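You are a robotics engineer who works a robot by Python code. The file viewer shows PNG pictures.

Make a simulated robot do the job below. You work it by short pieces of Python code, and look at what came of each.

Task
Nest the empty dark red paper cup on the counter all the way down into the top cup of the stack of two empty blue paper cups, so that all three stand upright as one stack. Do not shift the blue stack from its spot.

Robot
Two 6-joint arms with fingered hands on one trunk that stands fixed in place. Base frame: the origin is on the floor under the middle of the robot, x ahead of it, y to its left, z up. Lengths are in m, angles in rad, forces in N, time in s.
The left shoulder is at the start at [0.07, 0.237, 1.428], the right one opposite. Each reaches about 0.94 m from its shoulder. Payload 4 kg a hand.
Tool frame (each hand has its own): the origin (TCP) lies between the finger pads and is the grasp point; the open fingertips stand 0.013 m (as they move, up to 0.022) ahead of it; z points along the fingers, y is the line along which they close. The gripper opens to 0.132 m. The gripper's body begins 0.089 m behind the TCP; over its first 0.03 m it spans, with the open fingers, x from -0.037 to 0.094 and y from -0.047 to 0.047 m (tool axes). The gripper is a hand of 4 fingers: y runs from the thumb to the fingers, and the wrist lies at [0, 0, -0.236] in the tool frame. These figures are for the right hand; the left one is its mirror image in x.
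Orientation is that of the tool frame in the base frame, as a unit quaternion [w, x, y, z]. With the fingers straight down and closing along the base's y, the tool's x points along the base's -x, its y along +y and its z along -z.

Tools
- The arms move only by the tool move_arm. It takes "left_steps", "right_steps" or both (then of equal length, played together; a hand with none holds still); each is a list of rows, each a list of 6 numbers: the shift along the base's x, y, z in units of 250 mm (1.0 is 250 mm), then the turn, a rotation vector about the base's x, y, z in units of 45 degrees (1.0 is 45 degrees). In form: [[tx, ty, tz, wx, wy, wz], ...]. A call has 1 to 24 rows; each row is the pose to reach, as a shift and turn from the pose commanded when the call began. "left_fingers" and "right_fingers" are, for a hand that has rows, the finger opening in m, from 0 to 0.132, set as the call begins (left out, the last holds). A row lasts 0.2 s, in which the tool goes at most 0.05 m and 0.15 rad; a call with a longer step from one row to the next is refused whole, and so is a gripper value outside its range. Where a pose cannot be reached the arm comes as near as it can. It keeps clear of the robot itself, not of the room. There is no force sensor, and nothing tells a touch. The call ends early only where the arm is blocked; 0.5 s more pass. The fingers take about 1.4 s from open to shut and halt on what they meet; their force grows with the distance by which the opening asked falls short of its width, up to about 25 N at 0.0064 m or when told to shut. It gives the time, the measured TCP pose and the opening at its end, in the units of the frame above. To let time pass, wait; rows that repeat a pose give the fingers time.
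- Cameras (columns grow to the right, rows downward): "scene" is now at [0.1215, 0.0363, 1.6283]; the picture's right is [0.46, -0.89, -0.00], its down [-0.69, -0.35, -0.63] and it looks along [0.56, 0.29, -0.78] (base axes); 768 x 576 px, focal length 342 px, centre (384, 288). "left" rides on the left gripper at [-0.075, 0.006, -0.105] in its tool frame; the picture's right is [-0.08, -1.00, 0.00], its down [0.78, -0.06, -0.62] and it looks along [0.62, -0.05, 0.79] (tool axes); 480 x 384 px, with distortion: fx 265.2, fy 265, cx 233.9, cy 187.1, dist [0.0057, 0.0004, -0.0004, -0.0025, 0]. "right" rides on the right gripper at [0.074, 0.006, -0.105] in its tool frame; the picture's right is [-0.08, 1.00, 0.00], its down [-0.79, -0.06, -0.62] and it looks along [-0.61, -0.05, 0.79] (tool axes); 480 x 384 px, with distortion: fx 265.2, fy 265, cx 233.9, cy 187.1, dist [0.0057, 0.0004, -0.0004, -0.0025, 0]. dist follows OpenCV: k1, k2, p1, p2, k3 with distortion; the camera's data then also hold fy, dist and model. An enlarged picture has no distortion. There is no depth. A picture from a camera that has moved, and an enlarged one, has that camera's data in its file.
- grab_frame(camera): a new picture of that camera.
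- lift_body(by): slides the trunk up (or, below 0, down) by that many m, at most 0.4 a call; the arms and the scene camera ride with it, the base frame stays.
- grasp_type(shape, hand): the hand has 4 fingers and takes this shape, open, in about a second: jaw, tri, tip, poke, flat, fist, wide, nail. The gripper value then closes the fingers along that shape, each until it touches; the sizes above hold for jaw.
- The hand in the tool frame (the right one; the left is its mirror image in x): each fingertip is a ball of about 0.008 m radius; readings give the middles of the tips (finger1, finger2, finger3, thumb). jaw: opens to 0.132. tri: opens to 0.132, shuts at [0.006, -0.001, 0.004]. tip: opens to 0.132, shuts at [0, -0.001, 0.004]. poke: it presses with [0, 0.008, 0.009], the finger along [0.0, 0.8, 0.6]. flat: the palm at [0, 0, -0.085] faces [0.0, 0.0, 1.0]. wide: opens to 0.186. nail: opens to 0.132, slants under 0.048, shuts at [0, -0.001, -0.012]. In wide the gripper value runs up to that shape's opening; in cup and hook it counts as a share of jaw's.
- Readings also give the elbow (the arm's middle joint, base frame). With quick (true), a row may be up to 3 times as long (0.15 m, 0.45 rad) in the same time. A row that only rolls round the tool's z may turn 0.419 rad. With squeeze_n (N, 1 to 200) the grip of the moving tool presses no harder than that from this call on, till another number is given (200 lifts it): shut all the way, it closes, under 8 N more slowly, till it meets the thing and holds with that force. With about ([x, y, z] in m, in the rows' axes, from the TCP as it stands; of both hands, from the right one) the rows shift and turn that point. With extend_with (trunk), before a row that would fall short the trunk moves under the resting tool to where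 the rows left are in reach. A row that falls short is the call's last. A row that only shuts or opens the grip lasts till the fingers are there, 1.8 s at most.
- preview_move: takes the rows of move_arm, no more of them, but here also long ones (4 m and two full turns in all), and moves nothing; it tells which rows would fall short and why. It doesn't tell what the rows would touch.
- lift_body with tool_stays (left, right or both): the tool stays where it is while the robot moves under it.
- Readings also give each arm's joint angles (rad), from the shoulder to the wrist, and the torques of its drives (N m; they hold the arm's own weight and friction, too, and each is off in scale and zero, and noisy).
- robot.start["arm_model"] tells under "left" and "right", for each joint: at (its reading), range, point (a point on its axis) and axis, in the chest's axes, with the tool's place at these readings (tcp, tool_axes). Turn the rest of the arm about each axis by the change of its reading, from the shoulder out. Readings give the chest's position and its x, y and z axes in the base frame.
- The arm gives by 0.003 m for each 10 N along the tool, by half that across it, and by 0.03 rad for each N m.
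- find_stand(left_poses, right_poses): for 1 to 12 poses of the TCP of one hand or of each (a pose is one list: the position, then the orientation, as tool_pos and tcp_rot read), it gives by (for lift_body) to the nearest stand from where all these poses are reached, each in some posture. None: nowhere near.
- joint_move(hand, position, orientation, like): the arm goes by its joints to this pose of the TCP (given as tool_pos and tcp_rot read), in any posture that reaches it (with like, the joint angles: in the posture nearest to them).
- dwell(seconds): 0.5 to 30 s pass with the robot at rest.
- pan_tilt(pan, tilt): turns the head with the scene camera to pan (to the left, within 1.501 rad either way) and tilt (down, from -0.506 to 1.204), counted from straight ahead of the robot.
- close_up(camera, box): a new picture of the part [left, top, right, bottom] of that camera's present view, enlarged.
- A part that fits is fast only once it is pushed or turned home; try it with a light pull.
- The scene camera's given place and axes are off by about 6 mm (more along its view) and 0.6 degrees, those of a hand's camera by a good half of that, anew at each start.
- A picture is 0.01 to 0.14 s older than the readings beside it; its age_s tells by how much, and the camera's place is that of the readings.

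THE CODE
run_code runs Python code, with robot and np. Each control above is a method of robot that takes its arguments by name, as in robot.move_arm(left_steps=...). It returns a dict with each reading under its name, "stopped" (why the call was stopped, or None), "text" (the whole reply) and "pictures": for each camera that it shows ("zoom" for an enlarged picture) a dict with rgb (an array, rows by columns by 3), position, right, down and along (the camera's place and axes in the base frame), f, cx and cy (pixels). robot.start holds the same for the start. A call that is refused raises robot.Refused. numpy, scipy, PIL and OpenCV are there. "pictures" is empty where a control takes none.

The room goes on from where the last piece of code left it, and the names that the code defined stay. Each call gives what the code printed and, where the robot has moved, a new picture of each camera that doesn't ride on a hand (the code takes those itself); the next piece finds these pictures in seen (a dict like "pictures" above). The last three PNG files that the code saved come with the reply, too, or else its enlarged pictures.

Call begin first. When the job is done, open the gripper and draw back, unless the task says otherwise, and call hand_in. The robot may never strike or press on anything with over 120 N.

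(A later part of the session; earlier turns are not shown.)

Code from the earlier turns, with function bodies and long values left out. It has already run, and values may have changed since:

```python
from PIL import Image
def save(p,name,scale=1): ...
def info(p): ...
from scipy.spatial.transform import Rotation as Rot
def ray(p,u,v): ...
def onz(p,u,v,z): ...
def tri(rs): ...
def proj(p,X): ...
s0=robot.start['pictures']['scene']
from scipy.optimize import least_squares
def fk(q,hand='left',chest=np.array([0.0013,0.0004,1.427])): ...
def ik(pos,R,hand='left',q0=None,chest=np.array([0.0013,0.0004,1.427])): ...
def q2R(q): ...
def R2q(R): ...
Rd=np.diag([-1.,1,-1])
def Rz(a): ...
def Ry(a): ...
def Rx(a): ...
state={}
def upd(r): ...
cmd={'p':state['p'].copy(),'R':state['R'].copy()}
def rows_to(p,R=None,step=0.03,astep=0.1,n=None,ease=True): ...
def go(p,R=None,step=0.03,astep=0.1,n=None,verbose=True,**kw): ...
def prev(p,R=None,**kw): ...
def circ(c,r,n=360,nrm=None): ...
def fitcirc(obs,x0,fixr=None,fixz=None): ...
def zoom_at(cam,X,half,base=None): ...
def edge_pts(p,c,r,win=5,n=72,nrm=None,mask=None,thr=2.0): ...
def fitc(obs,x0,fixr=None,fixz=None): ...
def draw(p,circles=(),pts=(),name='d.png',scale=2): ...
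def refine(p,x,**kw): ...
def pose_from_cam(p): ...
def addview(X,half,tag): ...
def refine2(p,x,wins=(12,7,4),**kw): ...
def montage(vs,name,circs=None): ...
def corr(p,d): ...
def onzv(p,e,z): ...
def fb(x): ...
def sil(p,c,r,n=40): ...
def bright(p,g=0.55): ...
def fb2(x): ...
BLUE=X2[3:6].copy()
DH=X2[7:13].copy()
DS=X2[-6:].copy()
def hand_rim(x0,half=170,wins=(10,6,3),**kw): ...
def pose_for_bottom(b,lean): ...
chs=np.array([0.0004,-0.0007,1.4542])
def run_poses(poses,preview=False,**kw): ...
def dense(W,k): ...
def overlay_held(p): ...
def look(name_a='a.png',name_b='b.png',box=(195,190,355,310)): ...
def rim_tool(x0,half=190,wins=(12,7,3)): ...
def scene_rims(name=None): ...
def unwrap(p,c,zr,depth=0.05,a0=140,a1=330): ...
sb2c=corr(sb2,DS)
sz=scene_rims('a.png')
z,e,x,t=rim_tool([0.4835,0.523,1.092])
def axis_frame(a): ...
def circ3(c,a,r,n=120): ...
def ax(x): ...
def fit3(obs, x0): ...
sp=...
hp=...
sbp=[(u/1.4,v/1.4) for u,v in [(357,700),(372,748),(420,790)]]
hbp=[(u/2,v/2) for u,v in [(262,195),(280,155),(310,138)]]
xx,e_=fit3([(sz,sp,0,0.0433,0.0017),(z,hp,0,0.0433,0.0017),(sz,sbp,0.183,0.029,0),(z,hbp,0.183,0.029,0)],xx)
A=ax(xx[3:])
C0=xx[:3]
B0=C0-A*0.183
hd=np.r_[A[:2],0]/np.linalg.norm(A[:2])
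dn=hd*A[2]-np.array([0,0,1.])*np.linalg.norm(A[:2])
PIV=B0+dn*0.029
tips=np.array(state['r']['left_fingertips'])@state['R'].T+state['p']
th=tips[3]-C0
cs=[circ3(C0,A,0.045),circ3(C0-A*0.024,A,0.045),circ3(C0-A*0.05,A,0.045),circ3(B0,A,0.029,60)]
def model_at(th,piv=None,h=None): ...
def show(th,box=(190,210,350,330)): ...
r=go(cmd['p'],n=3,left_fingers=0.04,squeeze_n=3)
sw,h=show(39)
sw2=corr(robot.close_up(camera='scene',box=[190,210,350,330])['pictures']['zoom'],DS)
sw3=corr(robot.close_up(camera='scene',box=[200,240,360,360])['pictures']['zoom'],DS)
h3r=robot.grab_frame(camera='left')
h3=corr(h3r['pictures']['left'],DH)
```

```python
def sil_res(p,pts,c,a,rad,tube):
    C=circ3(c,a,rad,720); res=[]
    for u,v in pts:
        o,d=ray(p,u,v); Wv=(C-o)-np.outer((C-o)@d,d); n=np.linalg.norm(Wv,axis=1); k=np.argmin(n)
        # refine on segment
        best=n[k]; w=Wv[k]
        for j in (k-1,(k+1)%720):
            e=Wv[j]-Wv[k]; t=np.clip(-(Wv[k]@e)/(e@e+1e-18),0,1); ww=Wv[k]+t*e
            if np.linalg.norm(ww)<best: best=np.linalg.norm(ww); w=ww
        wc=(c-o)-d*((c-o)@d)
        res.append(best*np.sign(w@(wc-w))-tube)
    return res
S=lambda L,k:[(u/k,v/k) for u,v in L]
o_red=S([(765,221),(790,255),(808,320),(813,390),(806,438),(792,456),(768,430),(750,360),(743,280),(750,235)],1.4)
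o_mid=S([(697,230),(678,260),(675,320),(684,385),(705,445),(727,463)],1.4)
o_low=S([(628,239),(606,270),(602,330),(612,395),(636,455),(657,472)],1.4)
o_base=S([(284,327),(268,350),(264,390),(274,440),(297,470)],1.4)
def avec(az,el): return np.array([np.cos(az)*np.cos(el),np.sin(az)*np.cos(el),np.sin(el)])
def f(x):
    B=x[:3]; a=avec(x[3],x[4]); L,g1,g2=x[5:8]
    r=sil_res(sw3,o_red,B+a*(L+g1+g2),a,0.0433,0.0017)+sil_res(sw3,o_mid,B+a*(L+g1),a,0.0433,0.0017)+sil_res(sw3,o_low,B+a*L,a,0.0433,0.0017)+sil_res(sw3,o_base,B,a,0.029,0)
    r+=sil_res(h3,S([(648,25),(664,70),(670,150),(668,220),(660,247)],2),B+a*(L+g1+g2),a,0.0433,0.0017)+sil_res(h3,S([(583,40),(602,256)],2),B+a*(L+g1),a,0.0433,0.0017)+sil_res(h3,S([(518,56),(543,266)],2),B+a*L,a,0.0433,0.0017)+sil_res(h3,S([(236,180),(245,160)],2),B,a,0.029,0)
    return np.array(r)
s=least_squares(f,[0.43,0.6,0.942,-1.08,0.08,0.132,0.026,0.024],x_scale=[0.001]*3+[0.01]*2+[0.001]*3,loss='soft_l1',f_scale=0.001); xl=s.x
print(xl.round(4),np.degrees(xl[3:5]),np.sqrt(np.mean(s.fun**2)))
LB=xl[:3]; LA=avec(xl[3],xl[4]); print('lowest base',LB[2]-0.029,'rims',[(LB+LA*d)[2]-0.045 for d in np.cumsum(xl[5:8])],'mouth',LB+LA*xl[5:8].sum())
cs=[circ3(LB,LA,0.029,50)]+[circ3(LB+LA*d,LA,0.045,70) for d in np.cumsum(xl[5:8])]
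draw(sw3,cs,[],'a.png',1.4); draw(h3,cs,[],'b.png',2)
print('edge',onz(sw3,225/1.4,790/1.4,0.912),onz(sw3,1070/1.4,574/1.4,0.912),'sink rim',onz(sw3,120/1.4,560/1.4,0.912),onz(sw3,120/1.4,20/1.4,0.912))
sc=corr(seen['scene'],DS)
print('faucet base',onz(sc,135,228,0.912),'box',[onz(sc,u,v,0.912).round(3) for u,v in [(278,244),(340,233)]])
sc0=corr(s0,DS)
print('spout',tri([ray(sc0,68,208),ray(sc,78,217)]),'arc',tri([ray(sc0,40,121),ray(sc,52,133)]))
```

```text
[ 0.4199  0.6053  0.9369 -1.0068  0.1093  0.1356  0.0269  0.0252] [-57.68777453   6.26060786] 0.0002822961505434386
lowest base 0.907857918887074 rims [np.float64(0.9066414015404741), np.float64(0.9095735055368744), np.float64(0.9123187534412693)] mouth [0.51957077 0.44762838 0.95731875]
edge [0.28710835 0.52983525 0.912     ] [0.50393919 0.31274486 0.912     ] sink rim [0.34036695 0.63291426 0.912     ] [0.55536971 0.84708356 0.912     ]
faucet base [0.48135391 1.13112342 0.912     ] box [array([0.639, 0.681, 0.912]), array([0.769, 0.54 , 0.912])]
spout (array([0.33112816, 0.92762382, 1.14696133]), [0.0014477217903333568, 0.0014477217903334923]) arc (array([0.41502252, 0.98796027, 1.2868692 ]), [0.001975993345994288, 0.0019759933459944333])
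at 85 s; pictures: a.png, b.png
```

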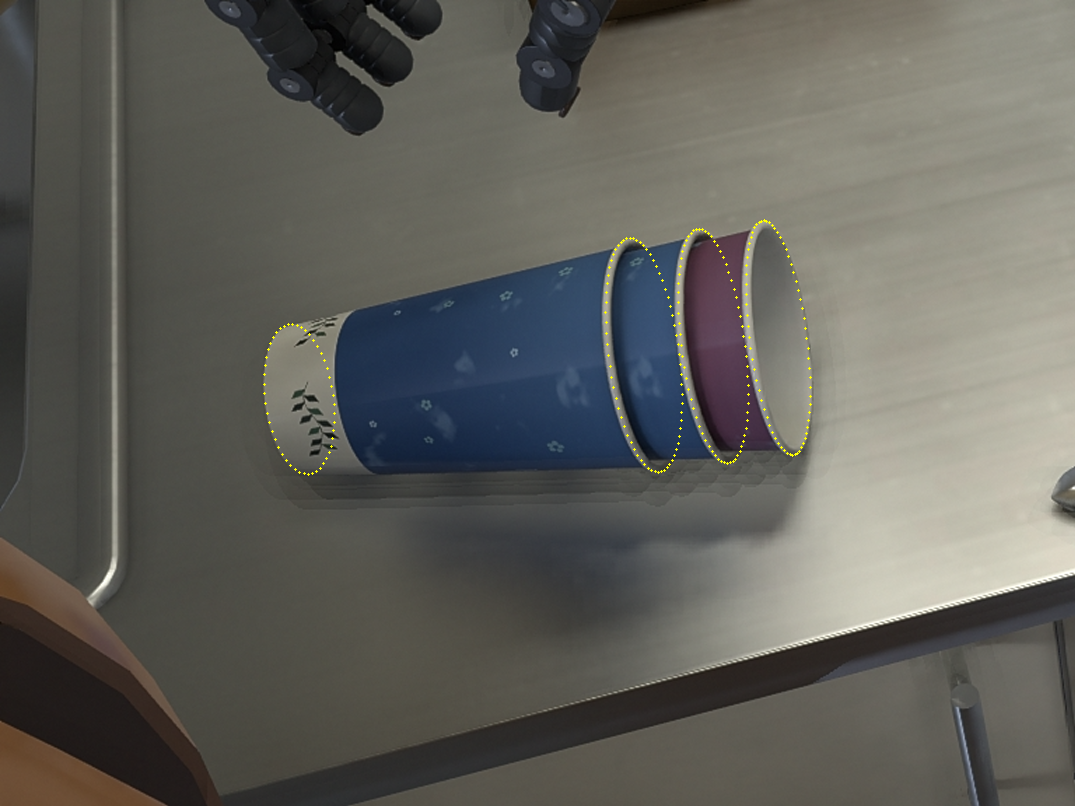

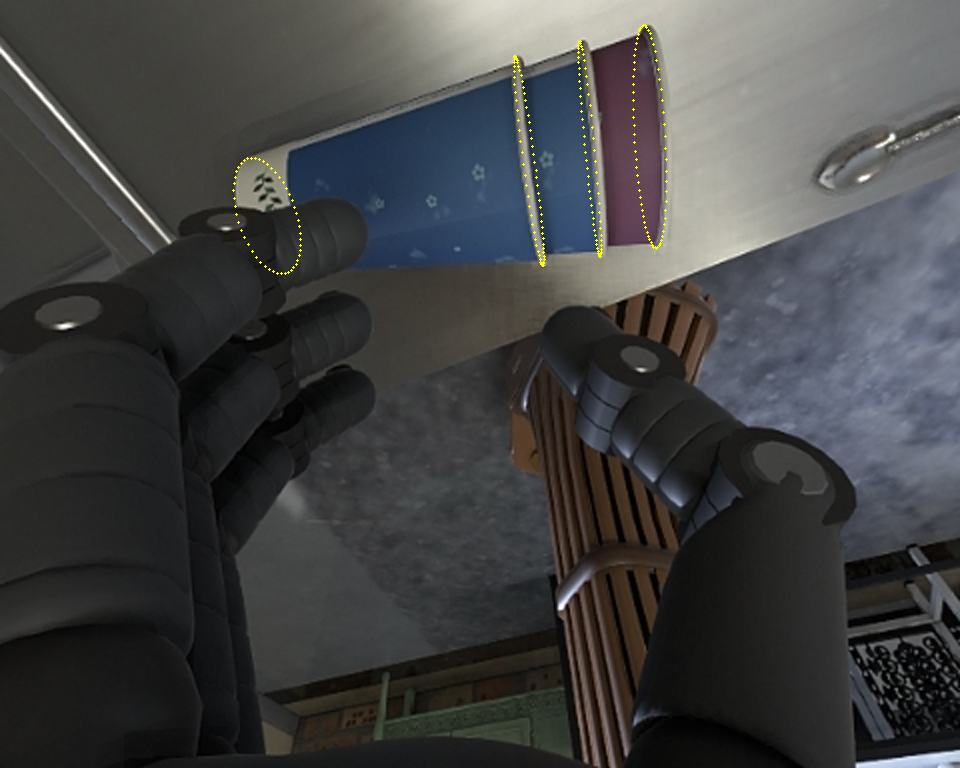

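```python
AZ=np.degrees(xl[3]); EL=np.degrees(xl[4]); ZC=0.909
hh=np.array([np.cos(xl[3]),np.sin(xl[3]),0]); side=np.cross([0,0,1.],hh)   # fingers' side
def rot(axis,deg): return Rot.from_rotvec(np.array(axis)*np.radians(deg)).as_matrix()
Rup=rot(side,-(90-EL)); print(Rup@LA)
# flower azimuth after righting
o,d=ray(sw3,555/1.4,446/1.4)
ts=np.linspace(0.6,1.1,5000); P=o+np.outer(ts,d); sa=(P-LB)@LA; rad=np.linalg.norm(P-LB-np.outer(sa,LA),axis=1); k=np.argmax(rad<0.029+0.1*sa)
v=Rup@(P[k]-LB); print('flower',sa[k],np.degrees(np.arctan2(v[1],v[0]))%360)
PHI=20; SG=0.092
Rgr=rot(side,PHI-EL)@Rz(AZ)@Rd; print(Rgr.round(2),'z.axis',Rgr[:,2]@LA)
Pgr=LB+LA*SG
for dz in (0.12,0.06,0):
    q,e,er=ik(Pgr+[0,0,dz],Rgr,chest=chs,q0=state['q']); print(dz,q.round(2),round(e,4),fk(q,chest=chs)[2][3].round(2),fk(q,chest=chs)[2][5].round(2))
for yaw in (0,15,30,45):
  qq=q
  for fr in (0.25,0.5,0.75,1):
    R=Rz(yaw*fr)@rot(side,-(90-EL)*fr)@Rgr; p=Pgr*(1-fr)+np.array([BLUE[0],BLUE[1],0])*fr; p[2]=1.04
    qq,e,er=ik(p,R,chest=chs,q0=qq); print(yaw,fr,qq.round(2),round(e,4),fk(qq,chest=chs)[2][3].round(2),fk(qq,chest=chs)[2][5].round(2))
```

```text
[-0. -0.  1.]
flower 0.10524754799284143 209.3596283887657
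[[-0.52  0.85 -0.13]
 [ 0.82  0.53  0.2 ]
 [ 0.24 -0.   -0.97]] z.axis -0.3420201433256687
0.12 [ 0.24  0.77  0.    1.67  0.58 -2.01  0.56] 0.0014 [0.16 0.48 1.21] [0.49 0.48 1.3 ]
0.06 [ 0.21  0.68  0.    1.57  0.46 -1.91  0.5 ] 0.0 [0.16 0.46 1.19] [0.5  0.48 1.24]
0 [ 0.2   0.6   0.    1.44  0.38 -1.77  0.46] 0.0 [0.16 0.44 1.17] [0.5  0.48 1.18]
0 0.25 [ 0.06  1.    0.    1.61  1.1  -1.59  0.6 ] 0.0 [0.11 0.54 1.26] [0.46 0.55 1.27]
0 0.5 [-0.13  1.18  0.    1.5   1.65 -1.2   0.37] 0.0 [0.08 0.57 1.31] [0.42 0.62 1.25]
0 0.75 [-0.16  1.13  0.    1.29  2.09 -1.17 -0.02] 0.0 [0.08 0.56 1.3 ] [0.38 0.67 1.19]
0 1 [-0.01  0.96  0.    0.97  2.31 -1.41 -0.3 ] 0.0 [0.1  0.53 1.25] [0.36 0.71 1.12]
15 0.25 [ 0.06  1.    0.    1.62  1.1  -1.57  0.67] 0.0 [0.11 0.54 1.26] [0.45 0.55 1.27]
15 0.5 [-0.23  1.25  0.    1.56  1.69 -1.05  0.52] 0.0 [0.07 0.58 1.34] [0.4  0.61 1.25]
15 0.75 [-0.42  1.29  0.    1.44  2.34 -0.82  0.02] 0.0 [0.06 0.58 1.35] [0.36 0.65 1.19]
15 1 [-0.35  1.09  0.    1.26  2.67 -0.96 -0.35] 0.0 [0.04 0.55 1.29] [0.32 0.67 1.12]
30 0.25 [ 0.05  1.01  0.    1.63  1.1  -1.56  0.75] 0.0 [0.11 0.54 1.26] [0.45 0.55 1.27]
30 0.5 [-0.35  1.34  0.    1.62  1.73 -0.89  0.67] 0.0 [0.07 0.59 1.37] [0.39 0.6  1.25]
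30 0.75 [-0.71  1.5   0.    1.56  2.86 -0.48 -0.2 ] 0.0033 [0.08 0.59 1.42] [0.34 0.63 1.19]
30 1 [-0.47  1.12  0.    1.4   2.86 -0.67 -0.4 ] 0.0144 [0.03 0.56 1.3 ] [0.3  0.64 1.11]
45 0.25 [ 0.04  1.01  0.    1.63  1.1  -1.55  0.82] 0.0 [0.11 0.54 1.27] [0.45 0.55 1.27]
45 0.5 [-0.49  1.48  0.    1.67  1.79 -0.68  0.84] 0.0 [0.08 0.59 1.41] [0.38 0.59 1.25]
45 0.75 [-0.72  1.49  0.    1.63  2.86 -0.28 -0.08] 0.0163 [0.07 0.59 1.41] [0.33 0.6  1.18]
45 1 [-0.52  1.11  0.    1.58  2.86 -0.28 -0.29] 0.0374 [0.02 0.56 1.3 ] [0.31 0.58 1.12]
at 85 s; pictures: none, as the robot has not moved
```

```python
r=go([Pgr[0],Pgr[1],1.09],Rz(AZ)@Rd,astep=0.12,left_fingers=0.125)
r=go(Pgr-Rgr[:,2]*0.085,Rgr,step=0.015,astep=0.06)
cs=[circ3(LB,LA,0.029,50)]+[circ3(LB+LA*d,LA,0.045,70) for d in np.cumsum(xl[5:8])]
h=corr(robot.grab_frame(camera='left')['pictures']['left'],DH); draw(h,cs,[],'b.png',2)
sw=corr(robot.close_up(camera='scene',box=[190,210,370,345])['pictures']['zoom'],DS); draw(sw,cs,[],'a.png',1.4)
```

```text
pos [0.4677 0.5298 1.0906] err [-0.0011  0.0018  0.0006] roterr [ 0.001 -0.003  0.005] w 0.1252 q [ 0.145  1.014  0.     1.702  1.033 -1.778  0.682] chest [0.0001 0.0002 1.4543]
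pos [0.4799 0.5128 1.0304] err [0.0003 0.0019 0.0009] roterr [ 0.001 -0.001  0.009] w 0.1252 q [ 0.262  0.648  0.     1.609  0.436 -1.986  0.52 ] chest [0.0002 0.0001 1.4543]
at 89 s; pictures: scene, b.png, a.png
```

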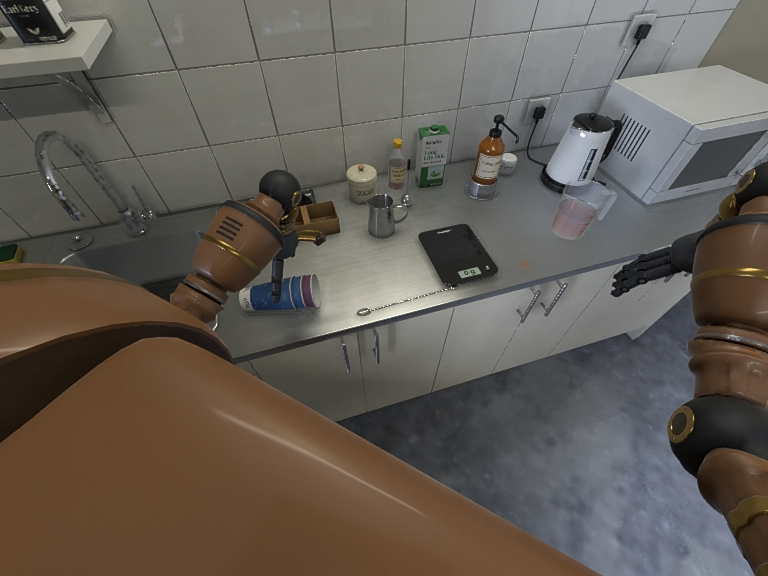

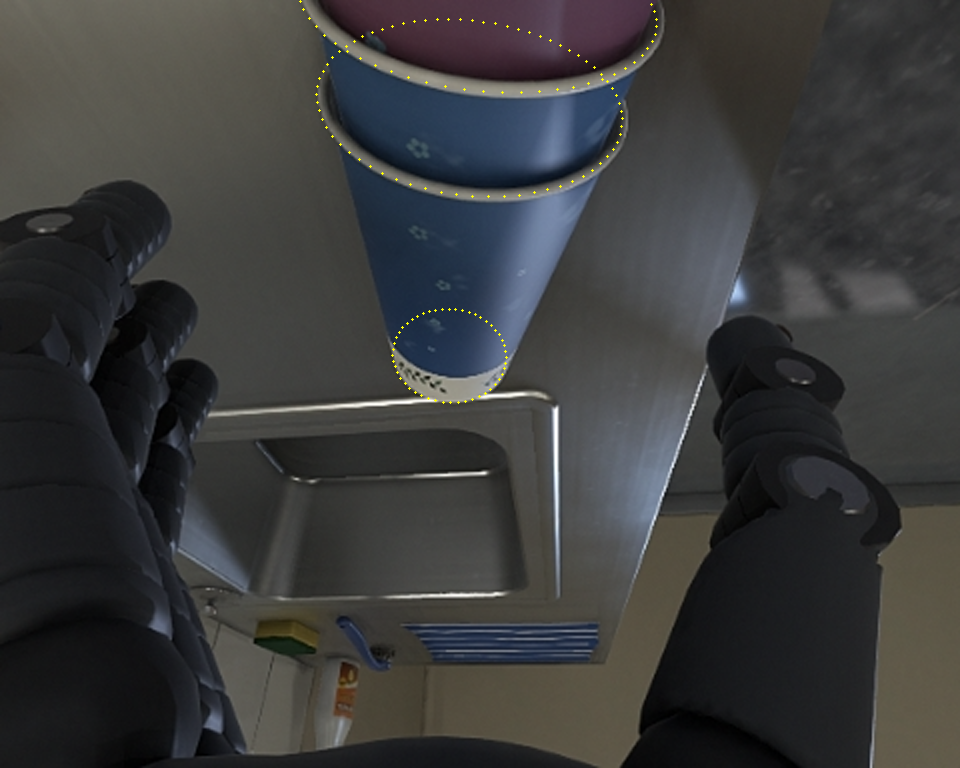

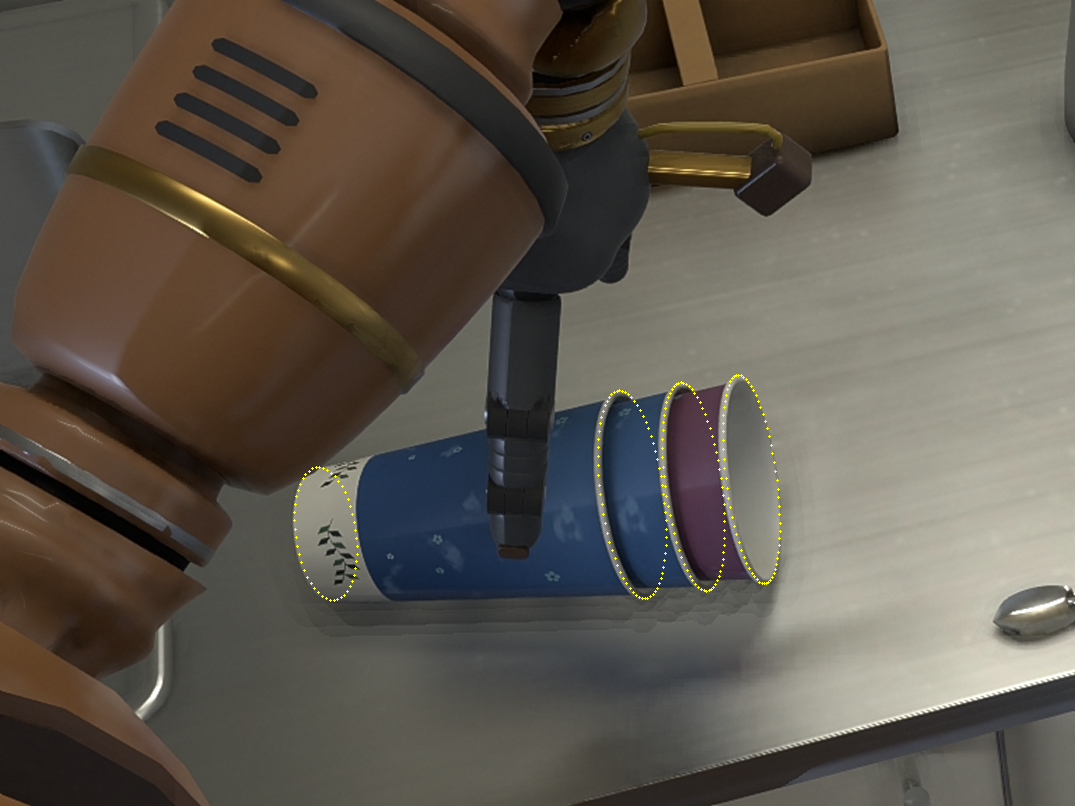

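```python
Pg=Pgr+np.array([0,-0.0012,-0.0005])
r=go(Pg,Rgr,step=0.012,left_fingers=0.11)
r=go(Pg,Rgr,n=2,left_fingers=0.088); print(r['left_fingertips'])
h=corr(robot.grab_frame(camera='left')['pictures']['left'],DH); draw(h,cs,[],'c.png',2)
r=go(Pg,Rgr,n=1,left_fingers=0.0,squeeze_n=3.5)
r=go(Pg,Rgr,n=4); print(r['left_fingertips'])
h=corr(robot.grab_frame(camera='left')['pictures']['left'],DH); draw(h,cs,[],'b.png',2)
sw=corr(robot.close_up(camera='scene',box=[190,210,370,345])['pictures']['zoom'],DS); draw(sw,cs,[],'a.png',1.4)
```

```text
pos [0.4674 0.5275 0.9472] err [-0.0014  0.0007  0.0008] roterr [ 0.001 -0.001  0.009] w 0.1096 q [ 0.194  0.602  0.     1.454  0.377 -1.777  0.473] chest [0.0003 0.0003 1.4543]
pos [0.4674 0.5272 0.9476] err [-0.0014  0.0004  0.0012] roterr [ 0.001 -0.001  0.009] w 0.0876 q [ 0.192  0.604  0.     1.454  0.379 -1.777  0.473] chest [0.0002 0.0001 1.4543]
[[-0.023, 0.052, 0.0049], [0.0004, 0.0528, 0.0052], [0.0234, 0.0521, 0.0052], [0.0003, -0.0543, 0.0044]]
pos [0.4693 0.5275 0.9482] err [0.0005 0.0007 0.0018] roterr [ 0.003 -0.001  0.006] w 0.0695 q [ 0.192  0.604  0.     1.456  0.377 -1.777  0.473] chest [0.0001 0.     1.4543]
pos [0.4685 0.5281 0.948 ] err [-0.0003  0.0013  0.0016] roterr [ 0.002 -0.004  0.009] w 0.065 q [ 0.194  0.602  0.     1.454  0.377 -1.777  0.473] chest [0.0002 0.0001 1.4543]
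[[-0.0231, 0.0394, 0.0061], [-0.0002, 0.038, 0.0057], [0.0226, 0.0367, 0.005], [-0.0004, -0.0455, 0.0044]]
at 96 s; pictures: scene, c.png, b.png, a.png
```

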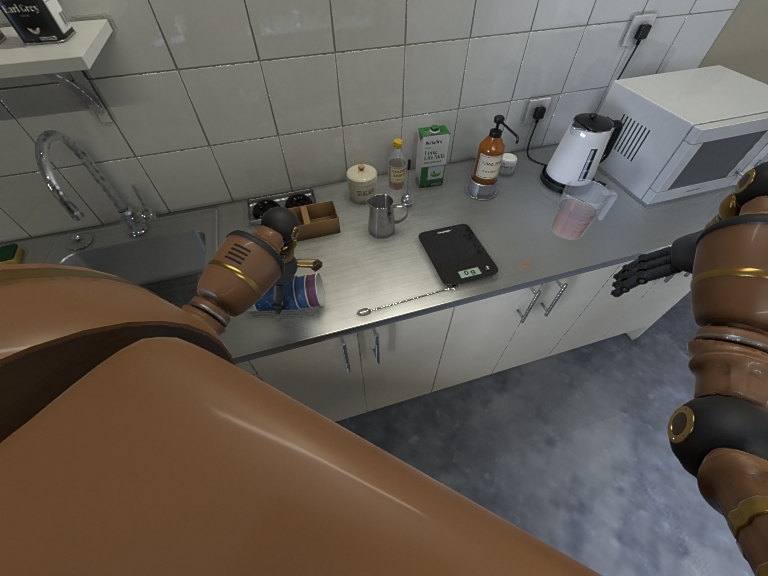

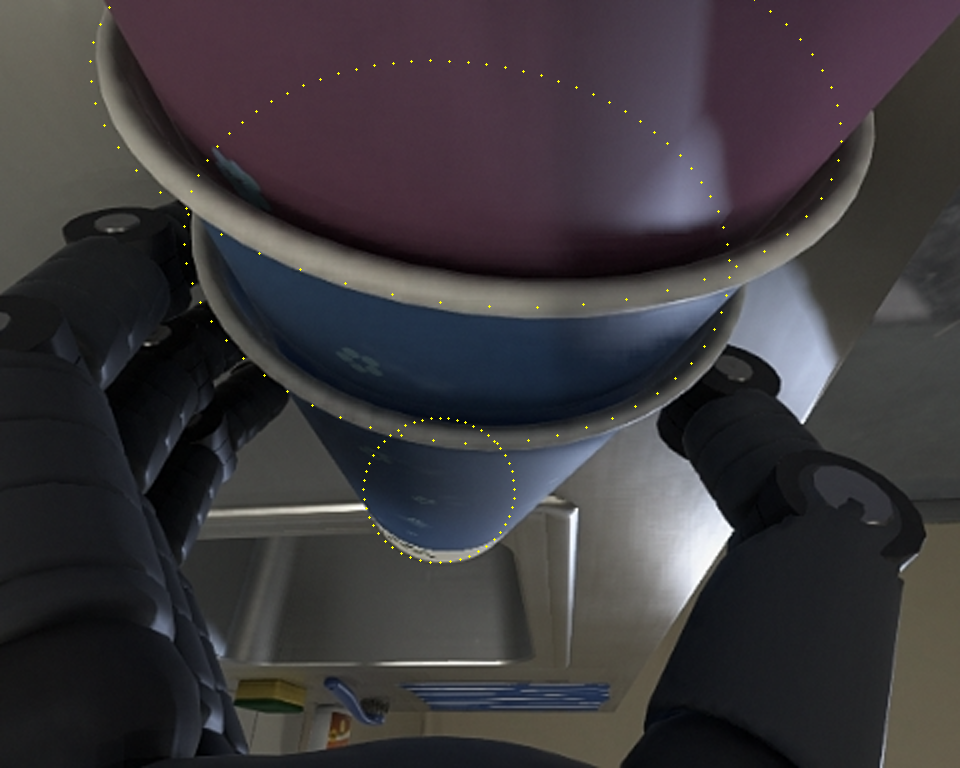

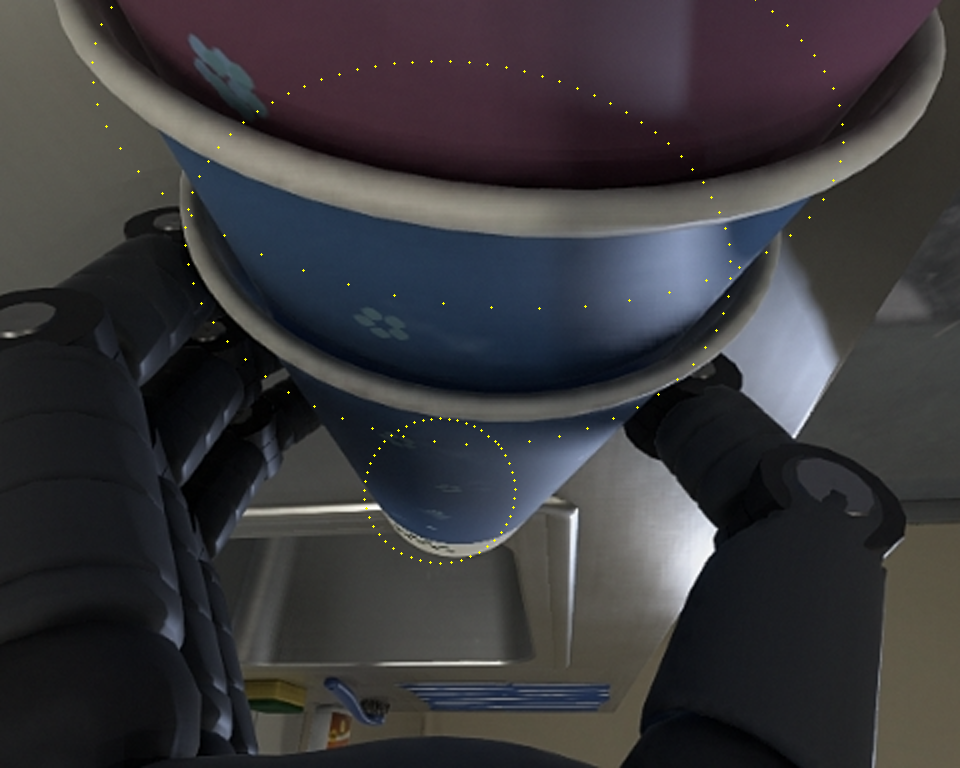

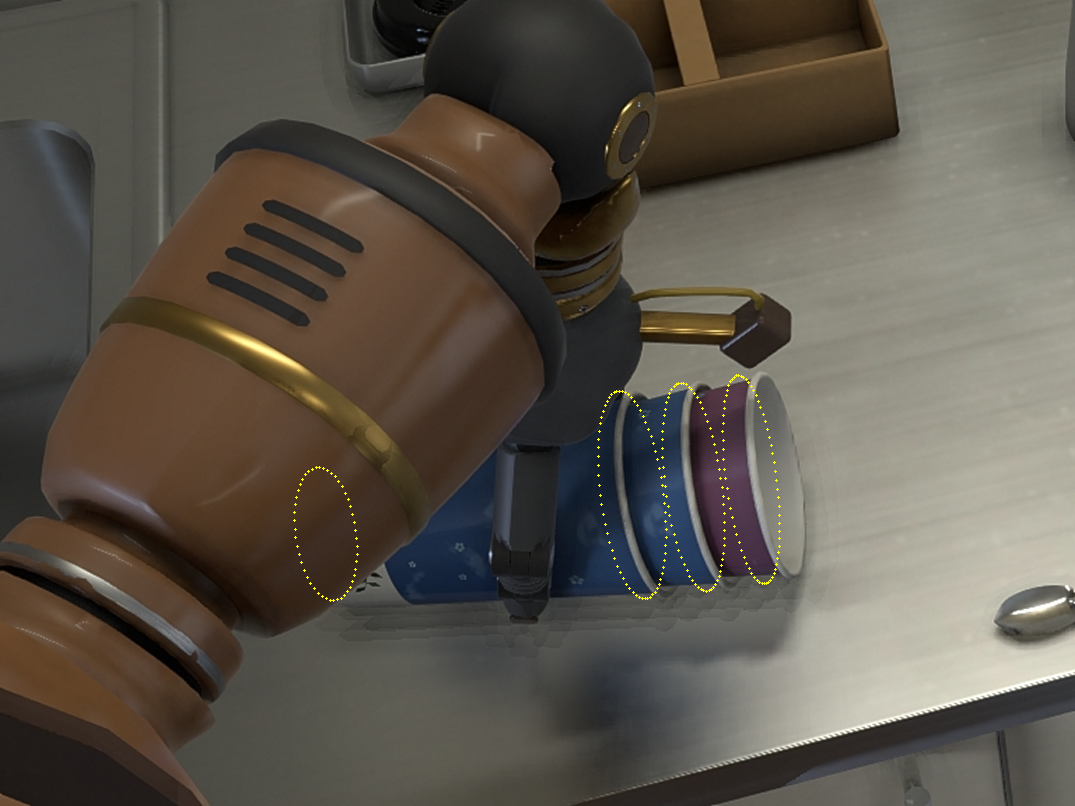

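```python
ha=robot.grab_frame(camera='left')['pictures']['left']
r=robot.dwell(seconds=1); upd(r); print(r['left_fingertips'],r['clock'])
hb=robot.grab_frame(camera='left')['pictures']['left']
print(np.abs(ha['rgb'].astype(float)-h['rgb']).mean(),np.abs(ha['rgb'].astype(float)-hb['rgb']).mean())
Image.fromarray(np.hstack([h['rgb'],ha['rgb'],hb['rgb']]).astype(np.uint8)).save('b.png')
sw=corr(robot.close_up(camera='scene',box=[190,210,370,345])['pictures']['zoom'],DS); draw(sw,cs,[],'a.png',1.4)
```

```text
[[-0.0231, 0.0394, 0.0061], [-0.0002, 0.038, 0.0057], [0.023, 0.0359, 0.0047], [-0.0004, -0.0455, 0.0044]] 97.2
2.2108832465277777 4.242496744791667
at 97 s; pictures: scene, b.png, a.png
```

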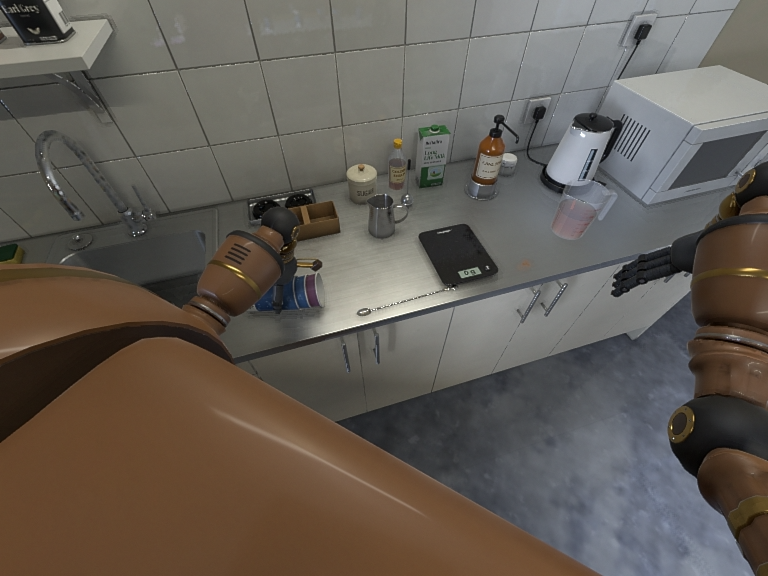

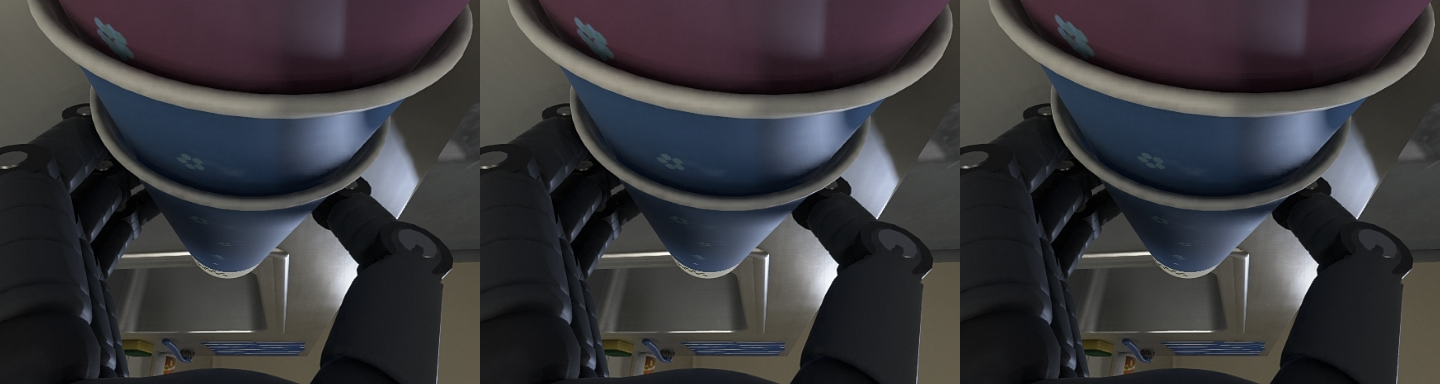

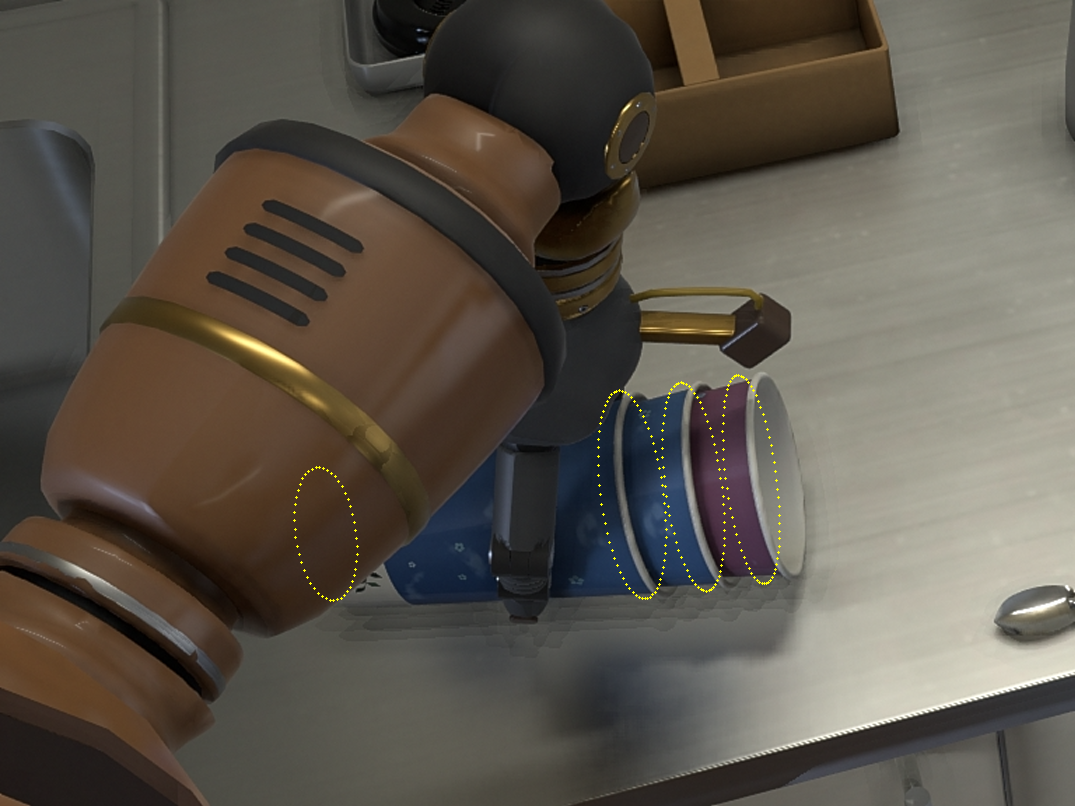

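```python
SH=0.083
def turn_pose(deg,clear=0.016):
    el=np.radians(EL+deg); zz=ZC+clear+SH*np.sin(el)+0.029*np.cos(el)
    fr=deg/(90-EL); xy_=Pg[:2]*(1-fr)+np.array([BLUE[0],BLUE[1]-0.001])*fr
    return np.r_[xy_,zz],rot(side,-deg)@Rgr
poses=[(Pg+[0,0,0.005*i],Rgr) for i in (1,2,3)]+[turn_pose(d) for d in np.linspace(0,44,13)[1:]]
r=run_poses(poses,preview=True)
if 'every row is in reach' in r['text']:
    r=run_poses(poses); print(r['left_fingertips'])
    h=corr(robot.grab_frame(camera='left')['pictures']['left'],DH); draw(h,[],[],'b.png',1.5)
    sw=corr(robot.close_up(camera='scene',box=[190,200,370,335])['pictures']['zoom'],DS); draw(sw,[],[],'a.png',1.4)
```

```text
every row is in reach
left fingertips at the last pose, as now bent (base frame): [[0.52, 0.527, 1.015], [0.509, 0.543, 1.003], [0.496, 0.559, 0.993], [0.438, 0.499, 1.005]]
pos [0.4748 0.5257 1.0093] err [-0.0005  0.0023  0.0019] roterr [-0.009 -0.     0.006] w 0.0652 q [-0.105  1.087  0.     1.421  1.625 -1.208  0.293] chest [0.0001 0.0005 1.4543]
[[-0.0231, 0.0394, 0.0061], [-0.0002, 0.038, 0.0057], [0.023, 0.0359, 0.0047], [-0.0004, -0.0455, 0.0044]]
at 101 s; pictures: scene, b.png, a.png
```

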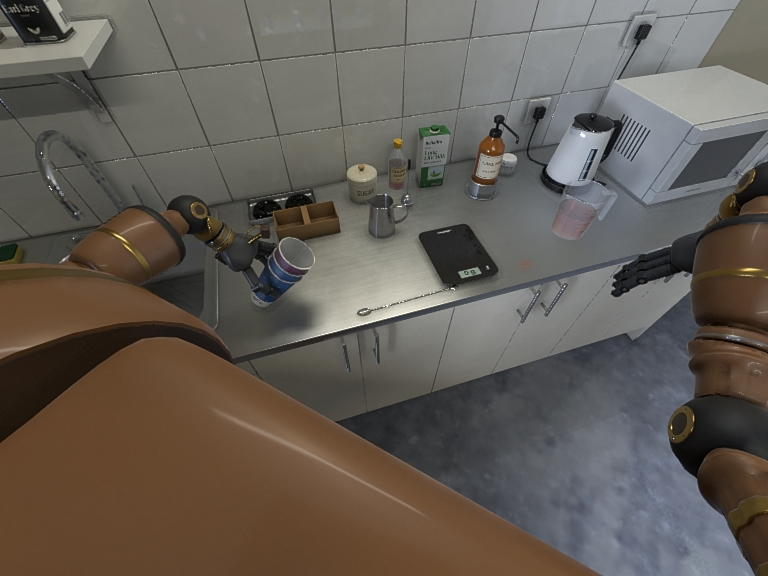

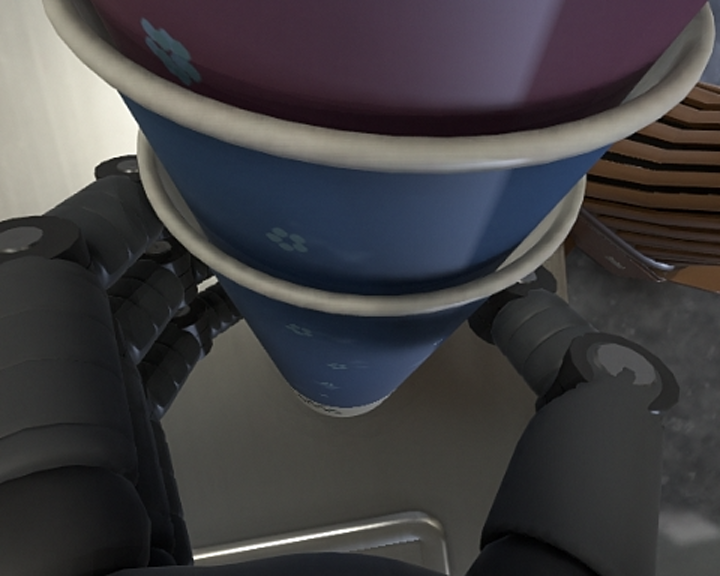

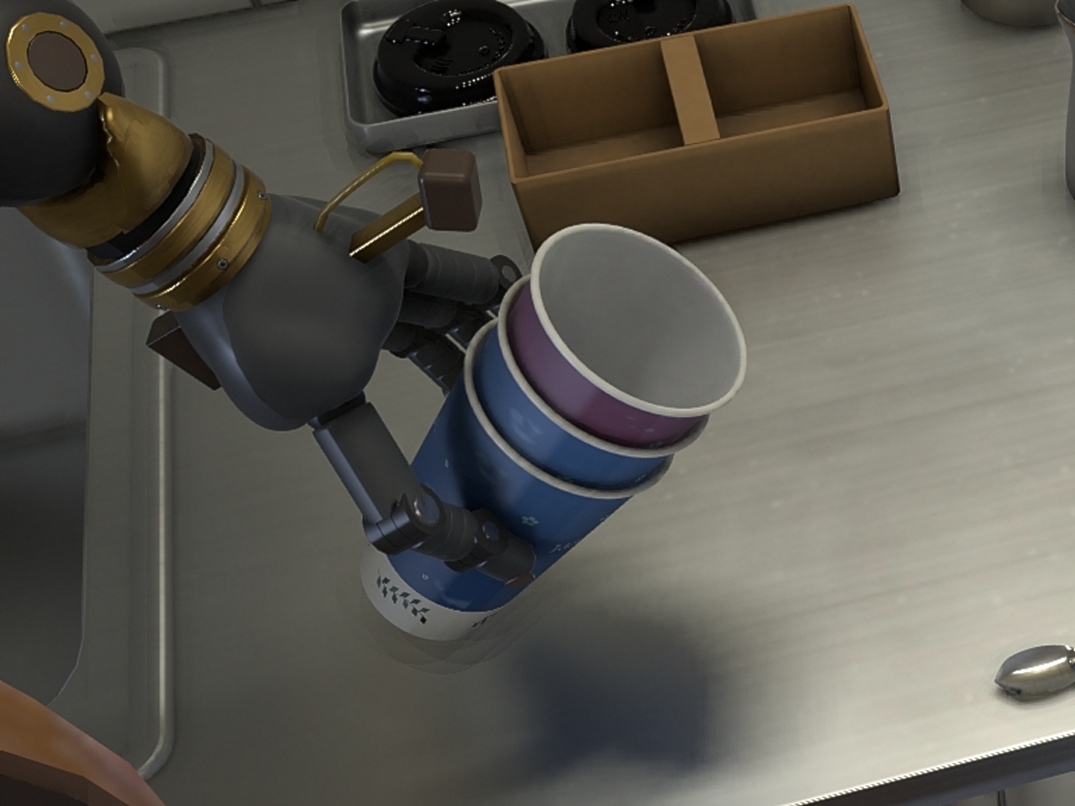

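```python
poses=[turn_pose(d) for d in np.linspace(44,90-EL,13)[1:]]
r=run_poses(poses,preview=True)
if 'every row is in reach' in r['text']:
    r=run_poses(poses); print(r['left_fingertips'],r['left_elbow'])
    hU=corr(robot.grab_frame(camera='left')['pictures']['left'],DH); draw(hU,[],[],'b.png',2)
    sU=corr(robot.close_up(camera='scene',box=[208,222,336,318])['pictures']['zoom'],DS); draw(sU,[circ([BLUE[0],BLUE[1],ZC],0.029,40)],[],'a.png',1.4)
```

```text
every row is in reach
left fingertips at the last pose, as now bent (base frame): [[0.521, 0.532, 1.029], [0.516, 0.538, 1.007], [0.51, 0.544, 0.986], [0.445, 0.495, 1.008]]
pos [0.4821 0.5222 1.0096] err [0.0009 0.0018 0.0016] roterr [-0.003  0.005 -0.001] w 0.0648 q [ 0.077  0.888  0.     0.838  2.215 -1.471 -0.356] chest [0.0005 0.0002 1.4543]
[[-0.0231, 0.0394, 0.0061], [-0.0002, 0.038, 0.0057], [0.023, 0.0359, 0.0047], [-0.0004, -0.0455, 0.0044]] [0.1181, 0.5171, 1.2297]
at 103 s; pictures: scene, b.png, a.png
```

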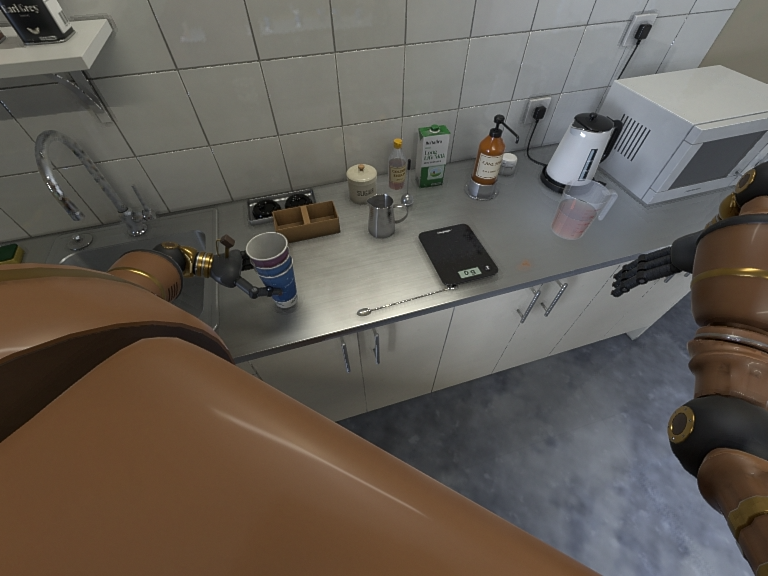

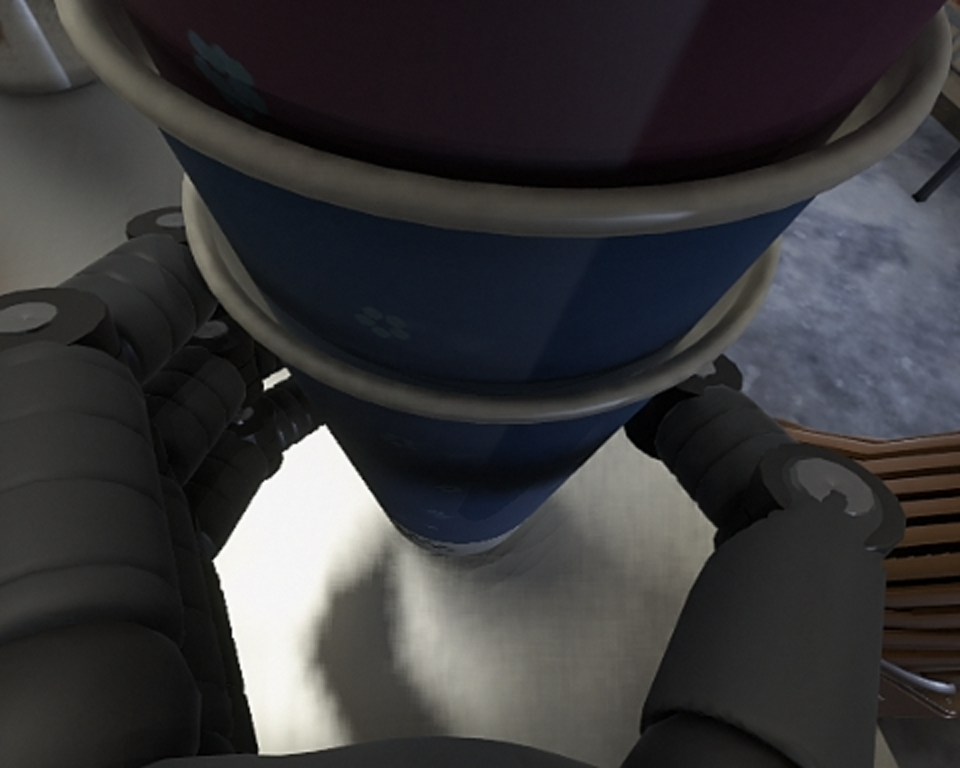

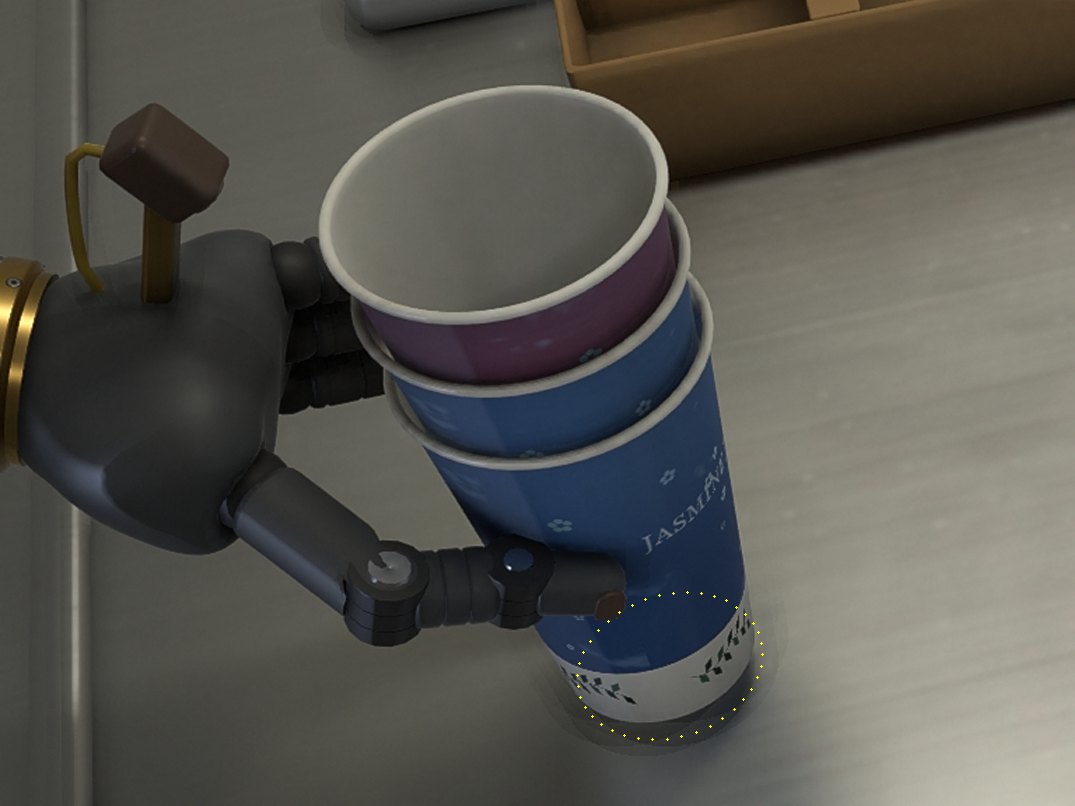

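```python
def fit_stack(obs,x0):
    def f(x):
        B=x[:3]; a=ax(x[3:5]); L=0.1345; d=dict(base=0,low=L,mid=L+x[5],red=L+x[5]+x[6]); r=[]
        for p,k,pts in obs:
            r+=sil_res(p,pts,B+a*d[k],a,0.029 if k=='base' else 0.0433,0 if k=='base' else 0.0017)
        return np.array(r)
    s=least_squares(f,x0,x_scale=[0.001]*3+[0.01]*2+[0.001]*2,loss='soft_l1',f_scale=0.001); return s.x,np.sqrt(np.mean(s.fun**2))
obs=[(sU,'red',S([(520,85),(620,110),(668,175),(640,245),(560,302),(460,324),(365,302),(319,232),(345,168),(420,110)],1.4)),
(sU,'mid',S([(691,250),(670,310),(600,368),(490,397),(400,378),(357,330)],1.4)),
(sU,'low',S([(713,320),(690,385),(620,440),(515,469),(430,450),(390,408)],1.4)),
(sU,'base',S([(755,640),(730,685),(690,713),(645,722),(600,712)],1.4)),
(hU,'mid',S([(58,5),(90,70),(170,135),(350,207),(560,237),(760,212),(900,140),(952,50)],2)),
(hU,'low',S([(182,200),(195,265),(270,352),(380,407),(500,421),(620,405),(730,345),(780,255)],2)),
(hU,'base',S([(460,556),(420,548),(500,546)],2))]
xu,e_=fit_stack(obs,[0.481,0.521,0.925,0,0,0.027,0.025]); print(xu.round(4),e_)
xu2,e_=fit_stack(obs[:4],xu); print(xu2.round(4),e_)
UA=ax(xu[3:5]); UB=xu[:3]
cs=[circ3(UB,UA,0.029,50)]+[circ3(UB+UA*d,UA,0.045,70) for d in np.cumsum([0.1345,xu[5],xu[6]])]
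draw(sU,cs,[],'a.png',1.4); draw(hU,cs,[],'b.png',2)
# same fit on the very first picture of the standing stack, for reference
ob0=[(sb2c,'mid',[(222,190),(360,88),(458,160),(320,261),(260,122),(420,228)]),(sb2c,'low',[(468,195),(440,250),(390,282),(330,293),(280,283)]),(sb2c,'base',[(495,400),(470,440),(420,461),(385,454)])]
print(fit_stack(ob0,[0.481,0.521,0.91,0,0,0.02,0.02])[0].round(4))
```

```text
[0.4766 0.5173 0.926  0.0242 0.0251 0.0279 0.0266] 0.0004590654655071949
[0.4782 0.5186 0.9235 0.026  0.0303 0.0276 0.0268] 0.00029475369868221747
[ 0.4805  0.5219  0.9109  0.0057 -0.0004  0.0185  0.02  ]
at 103 s; pictures: a.png, b.png
```

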